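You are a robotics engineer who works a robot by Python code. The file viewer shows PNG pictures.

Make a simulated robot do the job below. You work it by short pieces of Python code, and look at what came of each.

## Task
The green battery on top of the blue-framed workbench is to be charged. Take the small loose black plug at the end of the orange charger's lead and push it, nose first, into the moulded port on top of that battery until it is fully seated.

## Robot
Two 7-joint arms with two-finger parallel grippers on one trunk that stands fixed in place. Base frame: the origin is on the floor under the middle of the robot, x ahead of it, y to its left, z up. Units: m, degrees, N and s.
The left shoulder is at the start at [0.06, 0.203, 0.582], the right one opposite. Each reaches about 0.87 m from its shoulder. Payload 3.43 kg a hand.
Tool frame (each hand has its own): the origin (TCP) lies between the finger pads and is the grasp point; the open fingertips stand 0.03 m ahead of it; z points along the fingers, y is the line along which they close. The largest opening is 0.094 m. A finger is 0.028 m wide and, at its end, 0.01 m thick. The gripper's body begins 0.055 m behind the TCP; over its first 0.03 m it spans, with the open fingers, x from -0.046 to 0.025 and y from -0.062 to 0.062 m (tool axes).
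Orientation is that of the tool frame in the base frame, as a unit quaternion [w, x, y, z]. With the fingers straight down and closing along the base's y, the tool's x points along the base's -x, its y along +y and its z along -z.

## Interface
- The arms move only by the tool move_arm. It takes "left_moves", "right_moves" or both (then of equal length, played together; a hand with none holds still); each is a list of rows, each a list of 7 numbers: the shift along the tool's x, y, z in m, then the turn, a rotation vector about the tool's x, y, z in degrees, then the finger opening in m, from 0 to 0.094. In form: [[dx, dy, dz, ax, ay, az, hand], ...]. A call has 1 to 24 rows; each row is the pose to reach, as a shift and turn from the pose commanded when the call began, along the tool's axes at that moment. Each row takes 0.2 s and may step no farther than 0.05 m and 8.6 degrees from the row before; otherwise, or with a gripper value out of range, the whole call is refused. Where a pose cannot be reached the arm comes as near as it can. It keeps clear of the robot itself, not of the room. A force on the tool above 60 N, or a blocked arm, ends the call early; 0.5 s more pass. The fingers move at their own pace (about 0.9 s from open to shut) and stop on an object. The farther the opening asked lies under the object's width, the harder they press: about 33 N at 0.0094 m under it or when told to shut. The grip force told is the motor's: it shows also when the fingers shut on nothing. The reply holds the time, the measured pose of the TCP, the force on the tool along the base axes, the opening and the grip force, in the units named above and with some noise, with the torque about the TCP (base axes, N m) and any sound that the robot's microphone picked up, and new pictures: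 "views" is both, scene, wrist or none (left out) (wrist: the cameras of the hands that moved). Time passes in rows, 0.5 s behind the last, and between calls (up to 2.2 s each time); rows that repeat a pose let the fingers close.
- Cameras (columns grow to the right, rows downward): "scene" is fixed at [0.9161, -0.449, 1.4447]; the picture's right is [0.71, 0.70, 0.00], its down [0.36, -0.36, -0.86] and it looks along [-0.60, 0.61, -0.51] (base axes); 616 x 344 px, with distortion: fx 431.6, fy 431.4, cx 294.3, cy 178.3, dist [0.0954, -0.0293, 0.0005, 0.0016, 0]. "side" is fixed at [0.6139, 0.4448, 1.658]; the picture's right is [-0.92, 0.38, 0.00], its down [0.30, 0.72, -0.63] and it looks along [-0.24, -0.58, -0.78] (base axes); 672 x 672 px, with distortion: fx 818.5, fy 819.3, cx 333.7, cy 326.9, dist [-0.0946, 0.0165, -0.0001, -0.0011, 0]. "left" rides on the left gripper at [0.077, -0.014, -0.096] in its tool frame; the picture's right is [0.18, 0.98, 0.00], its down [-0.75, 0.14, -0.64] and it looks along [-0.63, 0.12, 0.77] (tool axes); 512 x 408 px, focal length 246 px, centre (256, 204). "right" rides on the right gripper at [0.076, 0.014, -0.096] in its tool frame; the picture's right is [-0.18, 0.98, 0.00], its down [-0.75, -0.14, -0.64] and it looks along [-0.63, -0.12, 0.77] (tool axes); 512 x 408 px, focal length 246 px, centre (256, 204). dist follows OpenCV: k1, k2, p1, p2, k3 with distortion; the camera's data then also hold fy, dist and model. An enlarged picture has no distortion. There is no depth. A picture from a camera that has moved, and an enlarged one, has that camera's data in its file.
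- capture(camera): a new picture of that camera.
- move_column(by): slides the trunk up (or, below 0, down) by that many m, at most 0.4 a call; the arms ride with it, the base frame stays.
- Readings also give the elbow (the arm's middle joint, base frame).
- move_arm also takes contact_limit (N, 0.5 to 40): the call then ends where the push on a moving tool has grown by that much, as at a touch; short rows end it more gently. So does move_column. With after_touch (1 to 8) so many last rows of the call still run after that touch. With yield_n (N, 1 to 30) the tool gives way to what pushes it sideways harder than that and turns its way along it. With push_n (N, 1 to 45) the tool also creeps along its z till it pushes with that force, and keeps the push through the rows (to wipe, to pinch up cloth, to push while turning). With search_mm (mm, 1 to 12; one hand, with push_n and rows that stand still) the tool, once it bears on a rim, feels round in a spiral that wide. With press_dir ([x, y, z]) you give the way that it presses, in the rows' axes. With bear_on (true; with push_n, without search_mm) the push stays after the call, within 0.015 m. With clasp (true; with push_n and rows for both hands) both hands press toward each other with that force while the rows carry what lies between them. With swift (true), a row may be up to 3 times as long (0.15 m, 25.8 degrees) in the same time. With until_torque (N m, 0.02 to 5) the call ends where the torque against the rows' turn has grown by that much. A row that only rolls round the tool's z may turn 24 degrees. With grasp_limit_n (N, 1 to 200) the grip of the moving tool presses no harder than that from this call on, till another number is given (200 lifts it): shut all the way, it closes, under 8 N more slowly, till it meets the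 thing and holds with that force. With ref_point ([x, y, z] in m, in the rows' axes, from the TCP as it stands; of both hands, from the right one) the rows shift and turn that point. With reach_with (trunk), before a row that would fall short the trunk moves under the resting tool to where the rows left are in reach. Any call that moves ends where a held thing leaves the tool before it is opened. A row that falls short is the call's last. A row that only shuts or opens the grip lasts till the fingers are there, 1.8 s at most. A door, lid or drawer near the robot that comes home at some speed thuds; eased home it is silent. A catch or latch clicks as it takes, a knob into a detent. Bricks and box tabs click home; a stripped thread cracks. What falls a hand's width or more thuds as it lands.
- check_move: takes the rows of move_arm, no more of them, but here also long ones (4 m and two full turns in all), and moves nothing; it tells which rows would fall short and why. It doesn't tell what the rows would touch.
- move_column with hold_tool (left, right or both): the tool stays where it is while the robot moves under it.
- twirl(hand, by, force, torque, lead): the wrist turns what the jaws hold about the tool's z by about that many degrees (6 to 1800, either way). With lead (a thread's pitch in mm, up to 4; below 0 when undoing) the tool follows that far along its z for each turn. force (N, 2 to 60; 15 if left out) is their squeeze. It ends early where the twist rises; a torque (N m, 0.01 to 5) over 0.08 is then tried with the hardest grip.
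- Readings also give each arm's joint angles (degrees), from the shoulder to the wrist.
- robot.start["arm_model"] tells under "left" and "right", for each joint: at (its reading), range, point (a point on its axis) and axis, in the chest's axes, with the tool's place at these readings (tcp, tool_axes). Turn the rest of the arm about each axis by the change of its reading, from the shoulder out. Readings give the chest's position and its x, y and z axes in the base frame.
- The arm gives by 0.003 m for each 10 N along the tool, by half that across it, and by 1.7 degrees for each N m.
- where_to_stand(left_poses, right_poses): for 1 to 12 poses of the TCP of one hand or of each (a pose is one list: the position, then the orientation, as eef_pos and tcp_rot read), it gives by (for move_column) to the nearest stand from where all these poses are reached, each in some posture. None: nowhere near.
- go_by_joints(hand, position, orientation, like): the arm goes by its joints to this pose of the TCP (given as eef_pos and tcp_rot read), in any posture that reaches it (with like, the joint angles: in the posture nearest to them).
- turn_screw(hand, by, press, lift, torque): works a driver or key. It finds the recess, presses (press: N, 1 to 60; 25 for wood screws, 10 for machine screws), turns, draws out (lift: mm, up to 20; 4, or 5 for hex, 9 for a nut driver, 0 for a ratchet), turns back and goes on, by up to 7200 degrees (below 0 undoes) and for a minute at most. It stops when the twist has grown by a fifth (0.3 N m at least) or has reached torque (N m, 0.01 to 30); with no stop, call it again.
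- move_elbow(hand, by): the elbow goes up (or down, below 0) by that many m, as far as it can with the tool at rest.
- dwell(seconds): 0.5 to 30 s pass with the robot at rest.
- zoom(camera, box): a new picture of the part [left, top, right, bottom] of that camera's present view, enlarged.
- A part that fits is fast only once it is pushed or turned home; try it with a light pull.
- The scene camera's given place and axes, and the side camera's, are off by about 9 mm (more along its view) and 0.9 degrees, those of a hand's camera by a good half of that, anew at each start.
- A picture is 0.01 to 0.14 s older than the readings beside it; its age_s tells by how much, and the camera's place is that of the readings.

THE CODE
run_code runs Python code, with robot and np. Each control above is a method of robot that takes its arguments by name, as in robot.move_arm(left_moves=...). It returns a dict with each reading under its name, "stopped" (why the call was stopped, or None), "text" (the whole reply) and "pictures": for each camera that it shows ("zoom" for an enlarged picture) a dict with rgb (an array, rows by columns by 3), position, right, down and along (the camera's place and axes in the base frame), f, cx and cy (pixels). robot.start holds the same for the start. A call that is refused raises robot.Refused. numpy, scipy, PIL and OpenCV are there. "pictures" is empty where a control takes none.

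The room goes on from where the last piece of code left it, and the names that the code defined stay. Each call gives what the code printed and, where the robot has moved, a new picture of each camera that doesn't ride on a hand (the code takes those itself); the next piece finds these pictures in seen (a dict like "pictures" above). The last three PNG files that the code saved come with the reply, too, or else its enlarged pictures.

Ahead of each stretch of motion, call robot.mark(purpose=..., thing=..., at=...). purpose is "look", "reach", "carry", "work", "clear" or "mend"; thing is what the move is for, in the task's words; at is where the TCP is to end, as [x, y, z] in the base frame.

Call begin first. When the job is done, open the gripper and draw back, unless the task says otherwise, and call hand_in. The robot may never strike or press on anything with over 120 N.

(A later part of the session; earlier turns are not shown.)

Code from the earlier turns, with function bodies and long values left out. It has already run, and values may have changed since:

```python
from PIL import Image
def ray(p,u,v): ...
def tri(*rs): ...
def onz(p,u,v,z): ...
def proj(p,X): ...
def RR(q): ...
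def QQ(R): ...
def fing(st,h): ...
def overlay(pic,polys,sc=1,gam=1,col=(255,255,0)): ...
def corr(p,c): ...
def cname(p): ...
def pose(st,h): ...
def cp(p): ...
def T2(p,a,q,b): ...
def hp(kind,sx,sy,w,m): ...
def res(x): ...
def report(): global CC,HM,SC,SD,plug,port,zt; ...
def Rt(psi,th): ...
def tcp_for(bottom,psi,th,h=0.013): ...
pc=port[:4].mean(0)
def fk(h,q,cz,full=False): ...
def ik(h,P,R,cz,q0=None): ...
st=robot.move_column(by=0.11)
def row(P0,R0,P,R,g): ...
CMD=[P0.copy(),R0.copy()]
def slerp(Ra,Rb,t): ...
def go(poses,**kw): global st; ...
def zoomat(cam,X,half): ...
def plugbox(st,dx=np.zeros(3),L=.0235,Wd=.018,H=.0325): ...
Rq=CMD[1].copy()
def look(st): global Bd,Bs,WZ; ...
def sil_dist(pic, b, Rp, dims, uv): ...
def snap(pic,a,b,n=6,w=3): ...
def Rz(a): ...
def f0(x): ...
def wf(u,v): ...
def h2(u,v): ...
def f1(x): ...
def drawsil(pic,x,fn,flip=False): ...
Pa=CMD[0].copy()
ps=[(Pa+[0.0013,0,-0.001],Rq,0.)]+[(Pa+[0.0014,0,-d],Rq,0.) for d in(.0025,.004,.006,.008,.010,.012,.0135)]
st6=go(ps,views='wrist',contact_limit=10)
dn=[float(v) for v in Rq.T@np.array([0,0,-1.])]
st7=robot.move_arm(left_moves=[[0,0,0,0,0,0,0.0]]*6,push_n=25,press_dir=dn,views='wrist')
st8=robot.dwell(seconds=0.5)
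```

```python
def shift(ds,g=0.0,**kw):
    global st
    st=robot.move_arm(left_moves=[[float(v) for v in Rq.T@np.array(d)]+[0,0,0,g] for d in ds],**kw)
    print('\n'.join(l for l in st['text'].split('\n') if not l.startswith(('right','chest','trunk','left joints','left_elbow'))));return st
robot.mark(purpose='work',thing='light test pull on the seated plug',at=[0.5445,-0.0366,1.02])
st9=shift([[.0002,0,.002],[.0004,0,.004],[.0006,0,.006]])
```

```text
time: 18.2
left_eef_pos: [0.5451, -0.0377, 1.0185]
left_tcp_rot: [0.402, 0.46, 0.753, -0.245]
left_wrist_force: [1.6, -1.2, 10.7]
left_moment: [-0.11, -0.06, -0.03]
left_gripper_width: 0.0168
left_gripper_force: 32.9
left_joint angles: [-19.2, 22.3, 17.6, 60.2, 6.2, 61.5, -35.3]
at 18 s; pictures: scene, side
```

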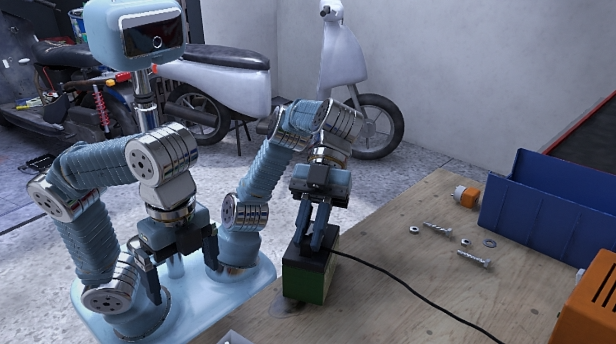

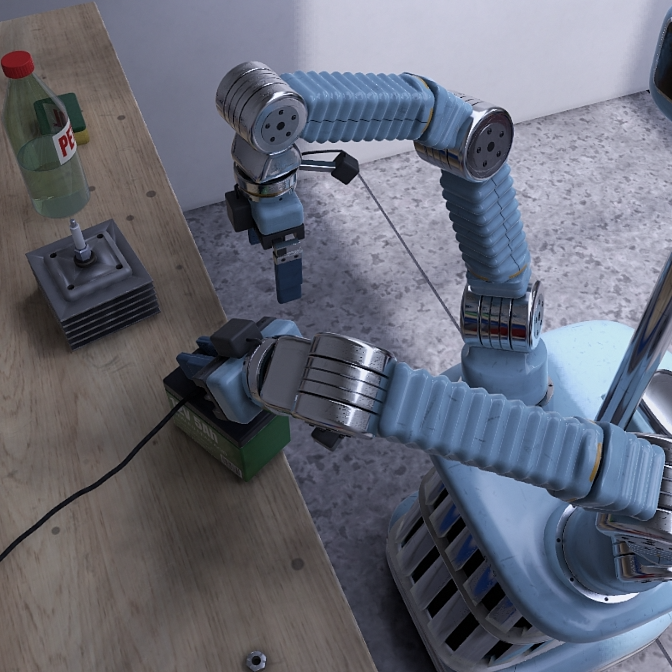

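```python
st10=shift([[0,0,.002],[0,0,.004],[0,0,.006]],views='wrist');look(st10)
```

```text
time: 19.1
left_eef_pos: [0.5455, -0.038, 1.0187]
left_tcp_rot: [0.395, 0.462, 0.756, -0.243]
left_wrist_force: [-0.7, -0.6, 0.5]
left_moment: [0.0, 0.09, -0.06]
left_gripper_width: 0.0168
left_gripper_force: 33.0
left_joint angles: [-19.6, 22.9, 17.5, 58.9, 5.7, 62.8, -34.8]
nose-port [-0.     -0.0013 -0.0084]
at 19 s; pictures: scene, side, w.png, b1.png, b0.png
```

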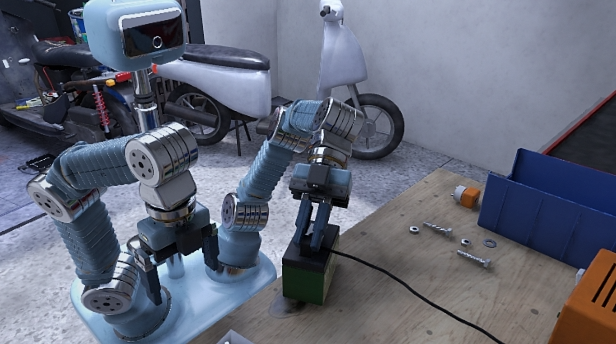

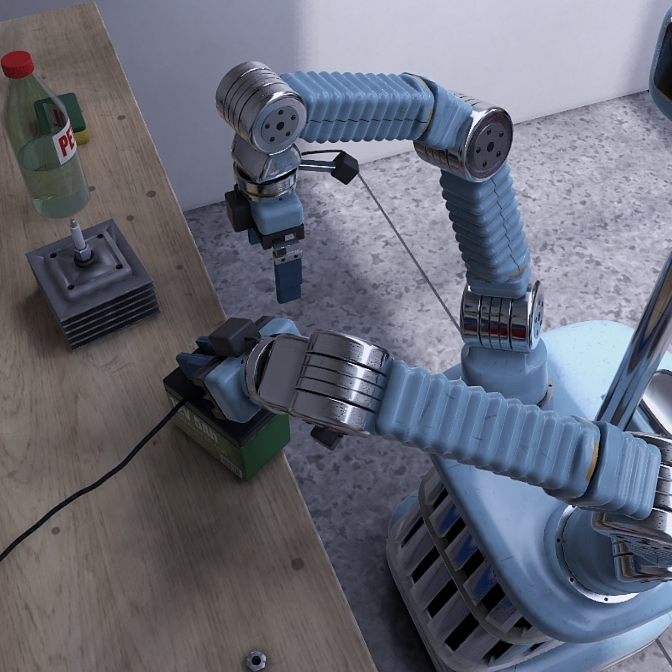

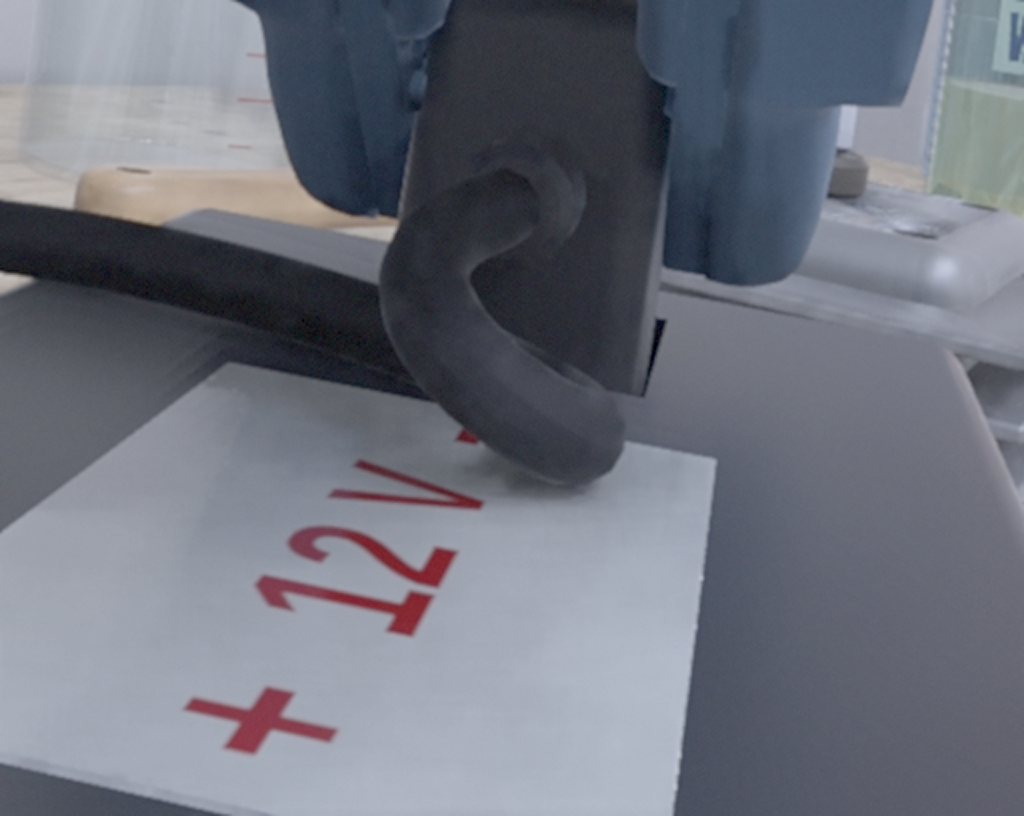

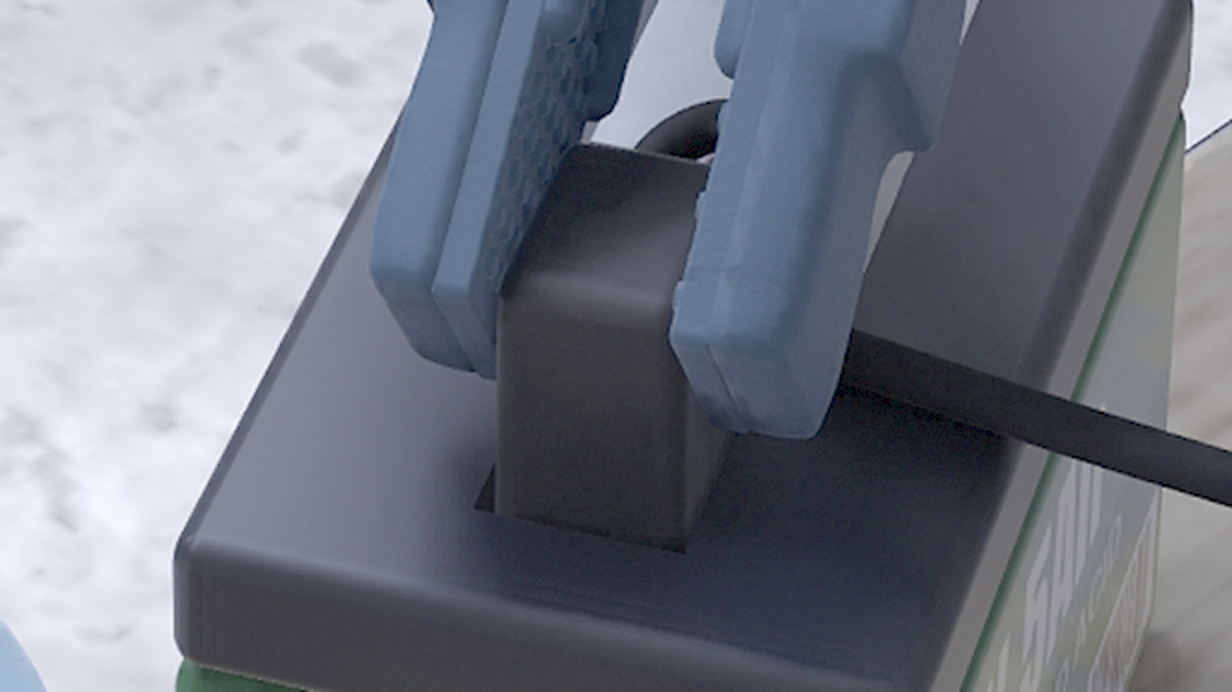

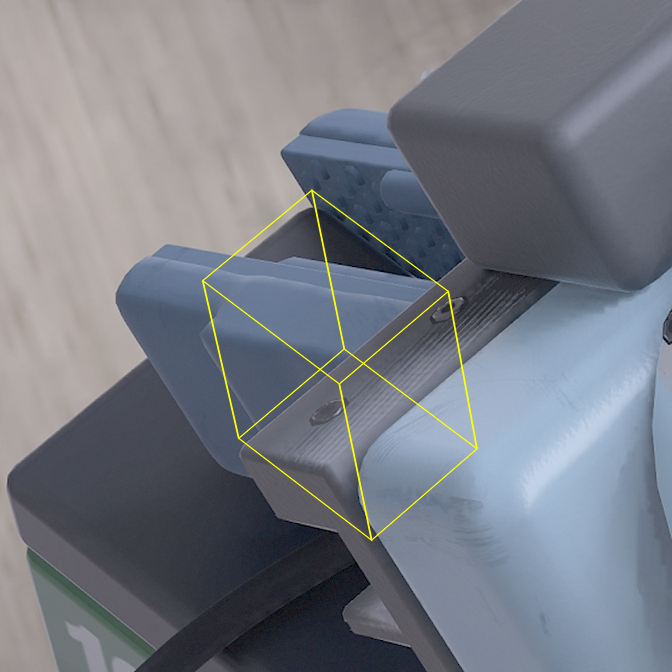

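```python
st11=shift([[0,0,.001],[0,0,.002]],views='wrist');look(st11)
```

```text
time: 19.6
left_eef_pos: [0.5453, -0.0376, 1.02]
left_tcp_rot: [0.393, 0.462, 0.757, -0.242]
left_wrist_force: [-0.4, -0.7, -6.1]
left_moment: [0.08, 0.13, -0.07]
left_gripper_width: 0.0168
left_gripper_force: 33.5
left_joint angles: [-19.9, 23.2, 17.3, 58.2, 5.4, 63.5, -34.5]
nose-port [-0.0004 -0.0007 -0.0071]
at 20 s; pictures: scene, side, w.png, b1.png, b0.png
```

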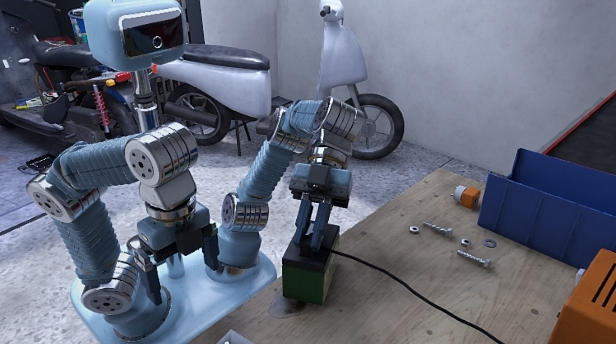

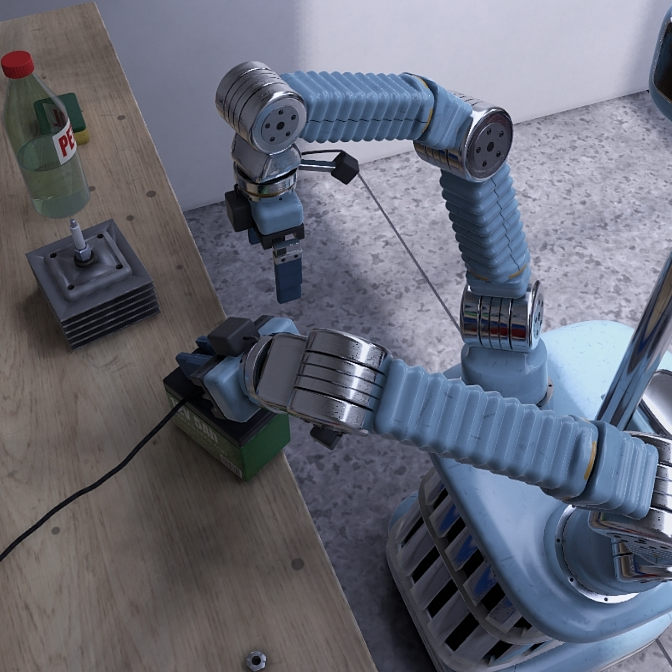

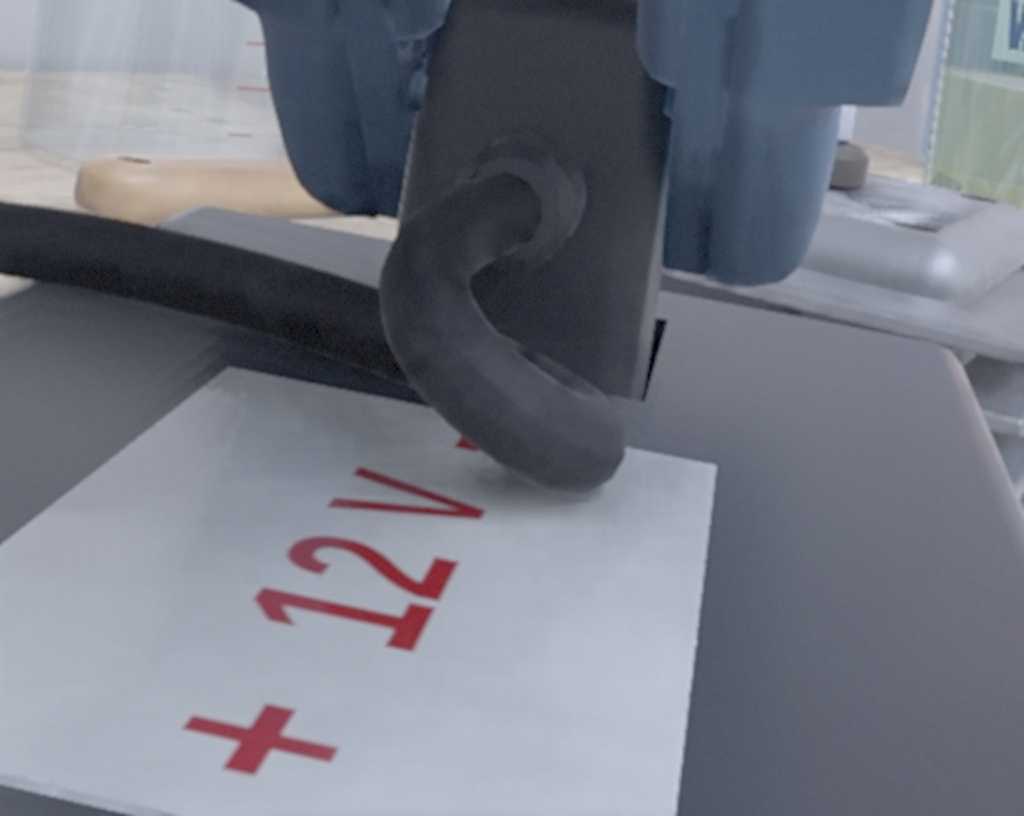

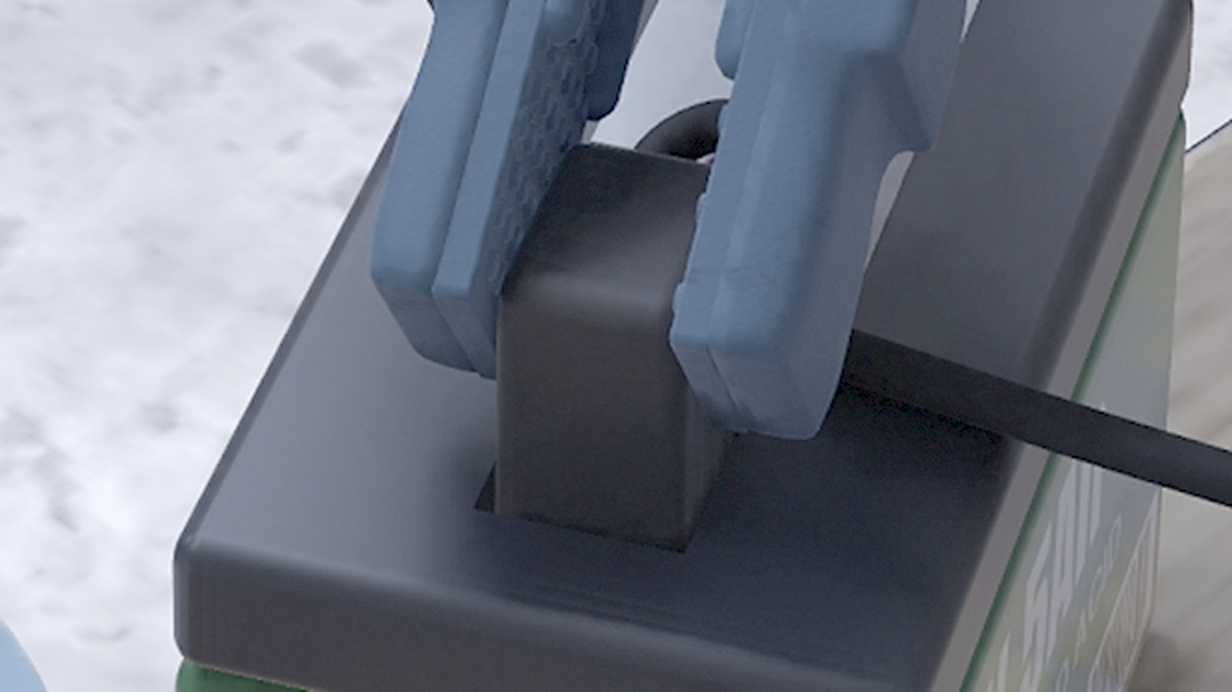

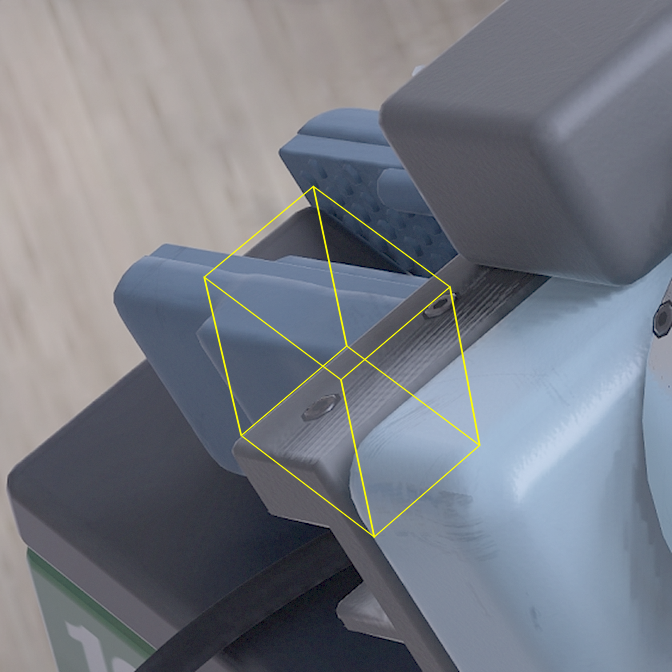

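```python
end=np.array([-0.07,0.11,0.06]);mid=np.array([-0.012,0.024,0.045])
robot.mark(purpose='clear',thing='seated plug',at=[float(v) for v in np.array(st11['left_eef_pos'])+end])
rows=[list(Rq.T@np.array([0,0,-.0015]))+[0,0,0,0.0],list(Rq.T@np.array([0,0,-.0015]))+[0,0,0,0.036]]
for i in range(1,11):
    t=i/10;s=t*t*(3-2*t);rows.append(list(Rq.T@(2*s*(1-s)*mid+s*s*end))+[0,0,0,0.036+0.058*s])
rows=[[float(min(v,0.094)) if j==6 else float(v) for j,v in enumerate(r)] for r in rows]
print(robot.check_move(left_moves=rows)['text'])
st12=robot.move_arm(left_moves=rows,views='wrist');print(st12['text'])
Bs=zoomat('scene',pc+[0,0,.01],35);Bd=zoomat('side',pc+[0,0,.015],40)
x=np.r_[0.0005,0,-.0083,0,0,0]
drawsil(cp(Bs),x,'b1.png');drawsil(cp(Bd),x,'b0.png')
Image.fromarray(overlay(st12['pictures']['left'],[],2,.7)[::-1,::-1]).save('w.png')
```

```text
every row is in reach
time: 22.6
left_eef_pos: [0.4763, 0.072, 1.0812]
left_tcp_rot: [0.396, 0.463, 0.756, -0.239]
left_wrist_force: [0.2, -0.3, 0.0]
left_moment: [0.03, -0.03, -0.03]
left_gripper_width: 0.0927
left_gripper_force: 0.1
left_joint angles: [-11.8, 9.5, 17.1, 59.1, 12.3, 76.7, -38.7]
left_elbow: [0.1475, 0.2896, 1.0167]
right_eef_pos: [0.4247, -0.203, 0.9669]
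right_tcp_rot: [-0.001, 0.0, 1.0, 0.0]
right_wrist_force: [-0.8, -0.2, -0.7]
right_moment: [-0.03, 0.0, -0.02]
right_gripper_width: 0.094
right_gripper_force: 0.0
right_joint angles: [-46.2, 12.8, -29.4, 62.1, -14.0, 112.2, 12.4]
right_elbow: [0.143, -0.2546, 1.0233]
left joints allow a turn about the tool's z of: [130.0, -210.0]
trunk travel left (down, up): [-0.247, 0.003]
chest position: [0.0015, -0.0002, 0.6898]
chest axes: [[1.0, -0.0001, -0.0019], [0.0001, 1.0, -0.0001], [0.0019, 0.0001, 1.0]]
at 23 s; pictures: scene, side, b1.png, b0.png, w.png
```

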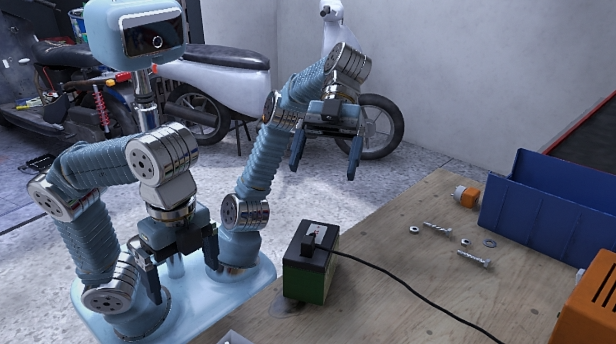

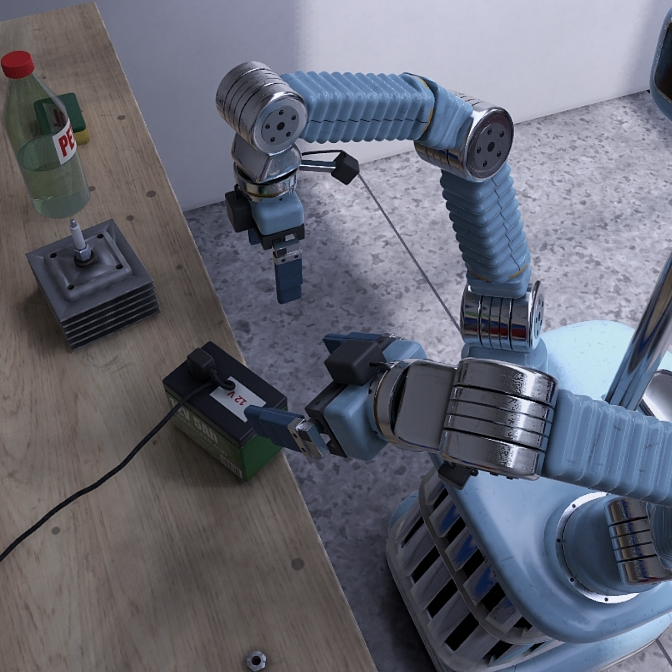

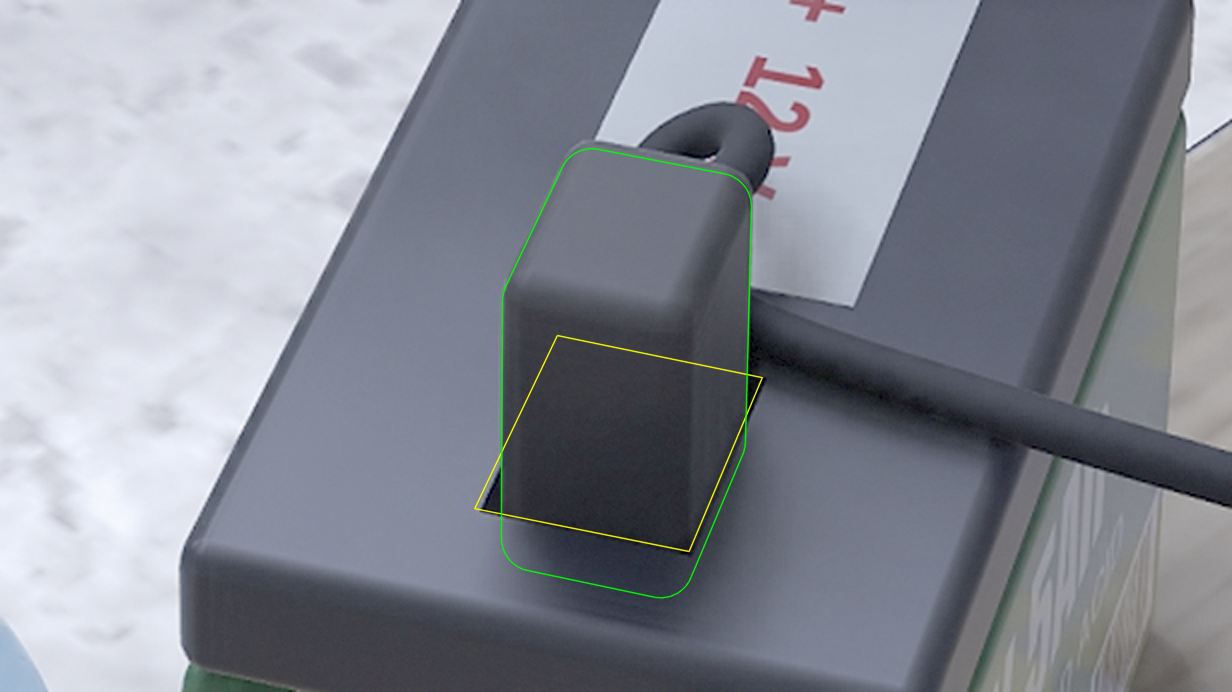

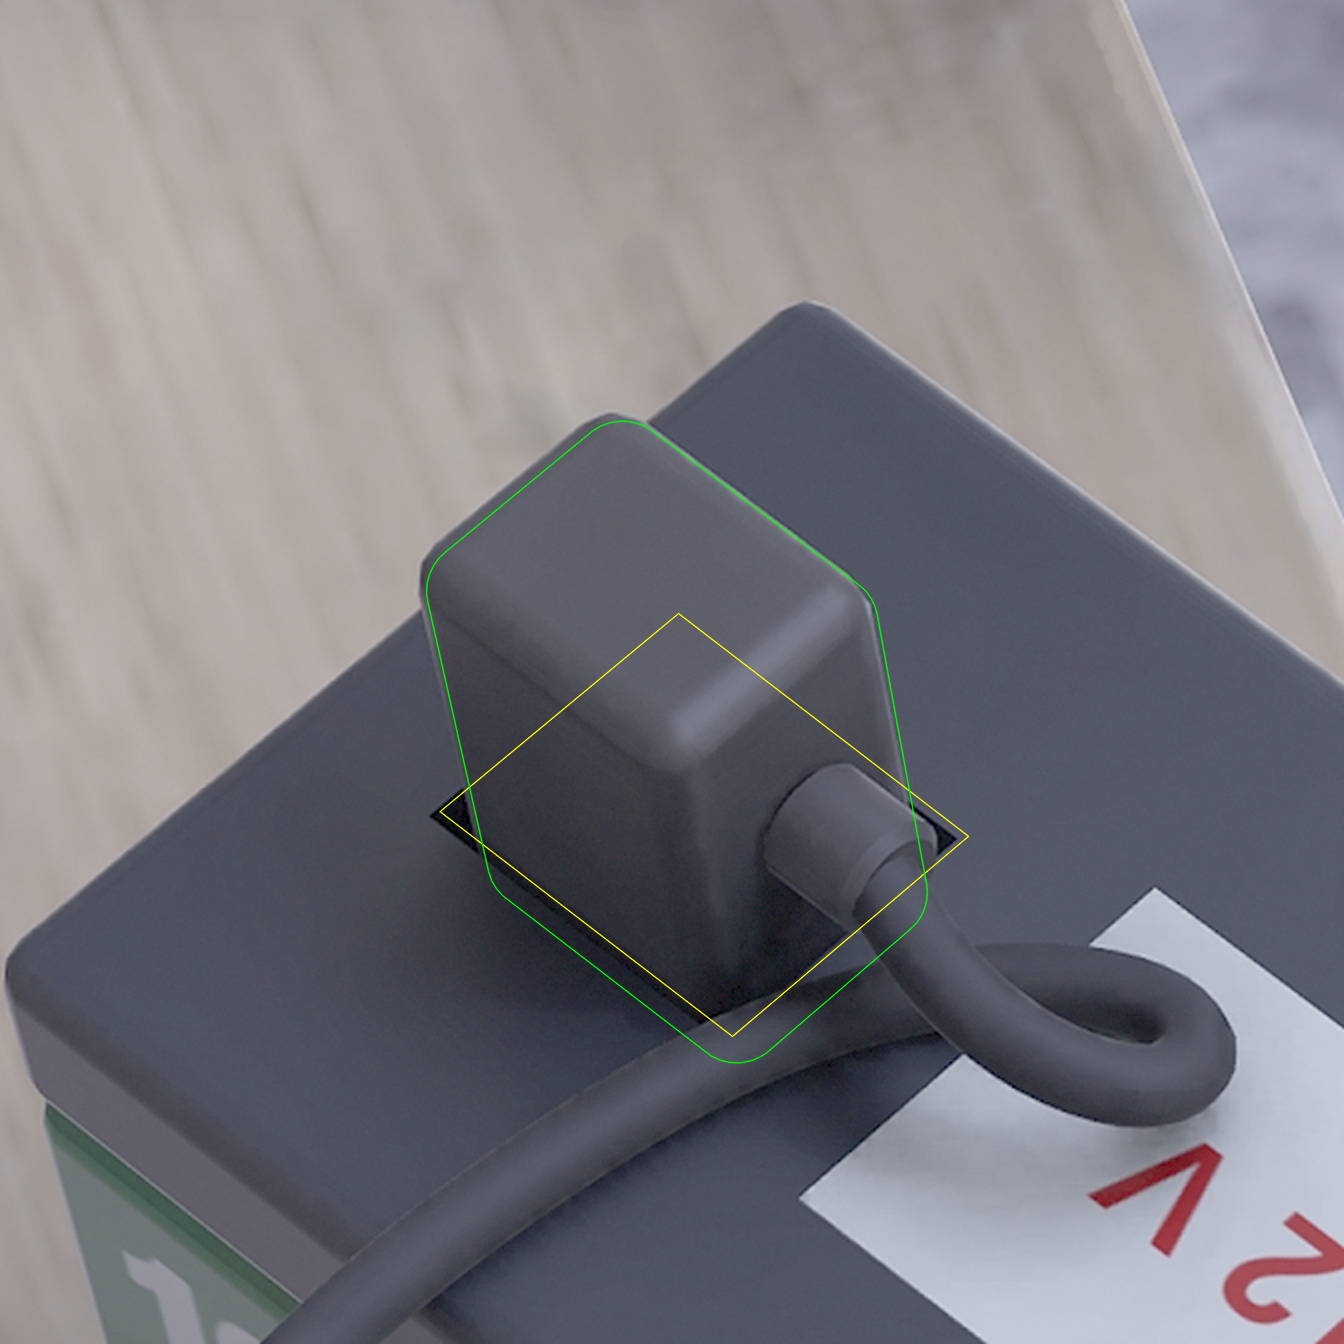

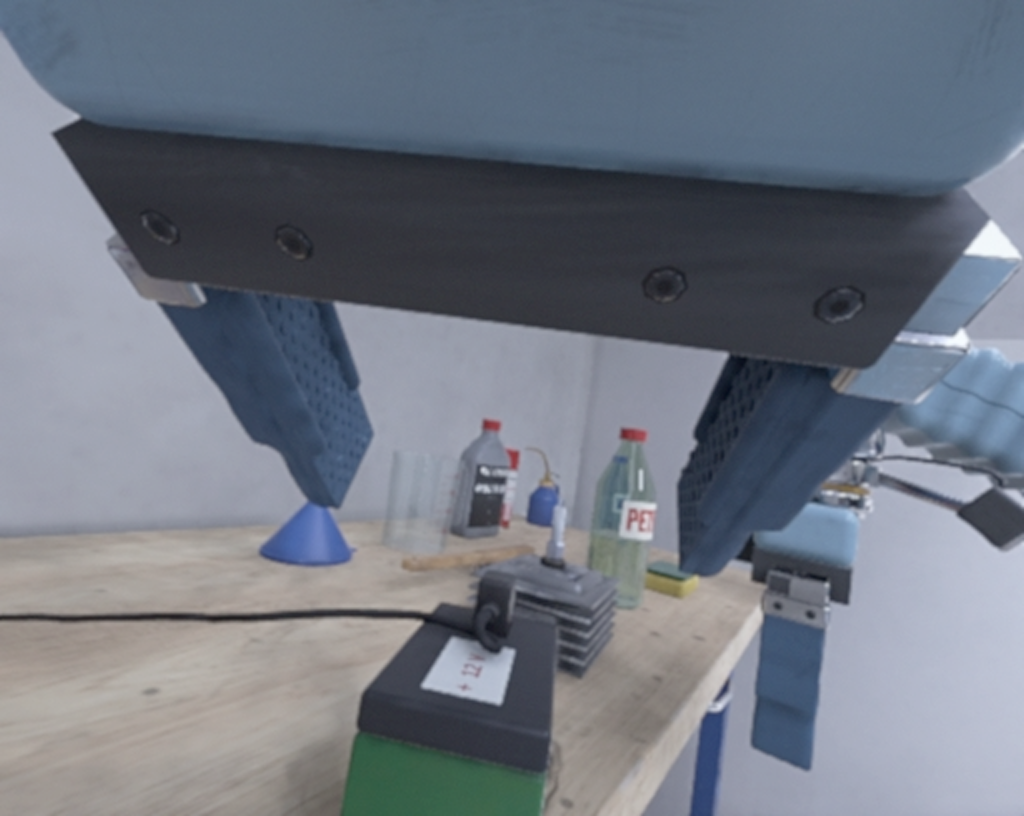

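Request:
hand_in()

```text
Handed in.
```

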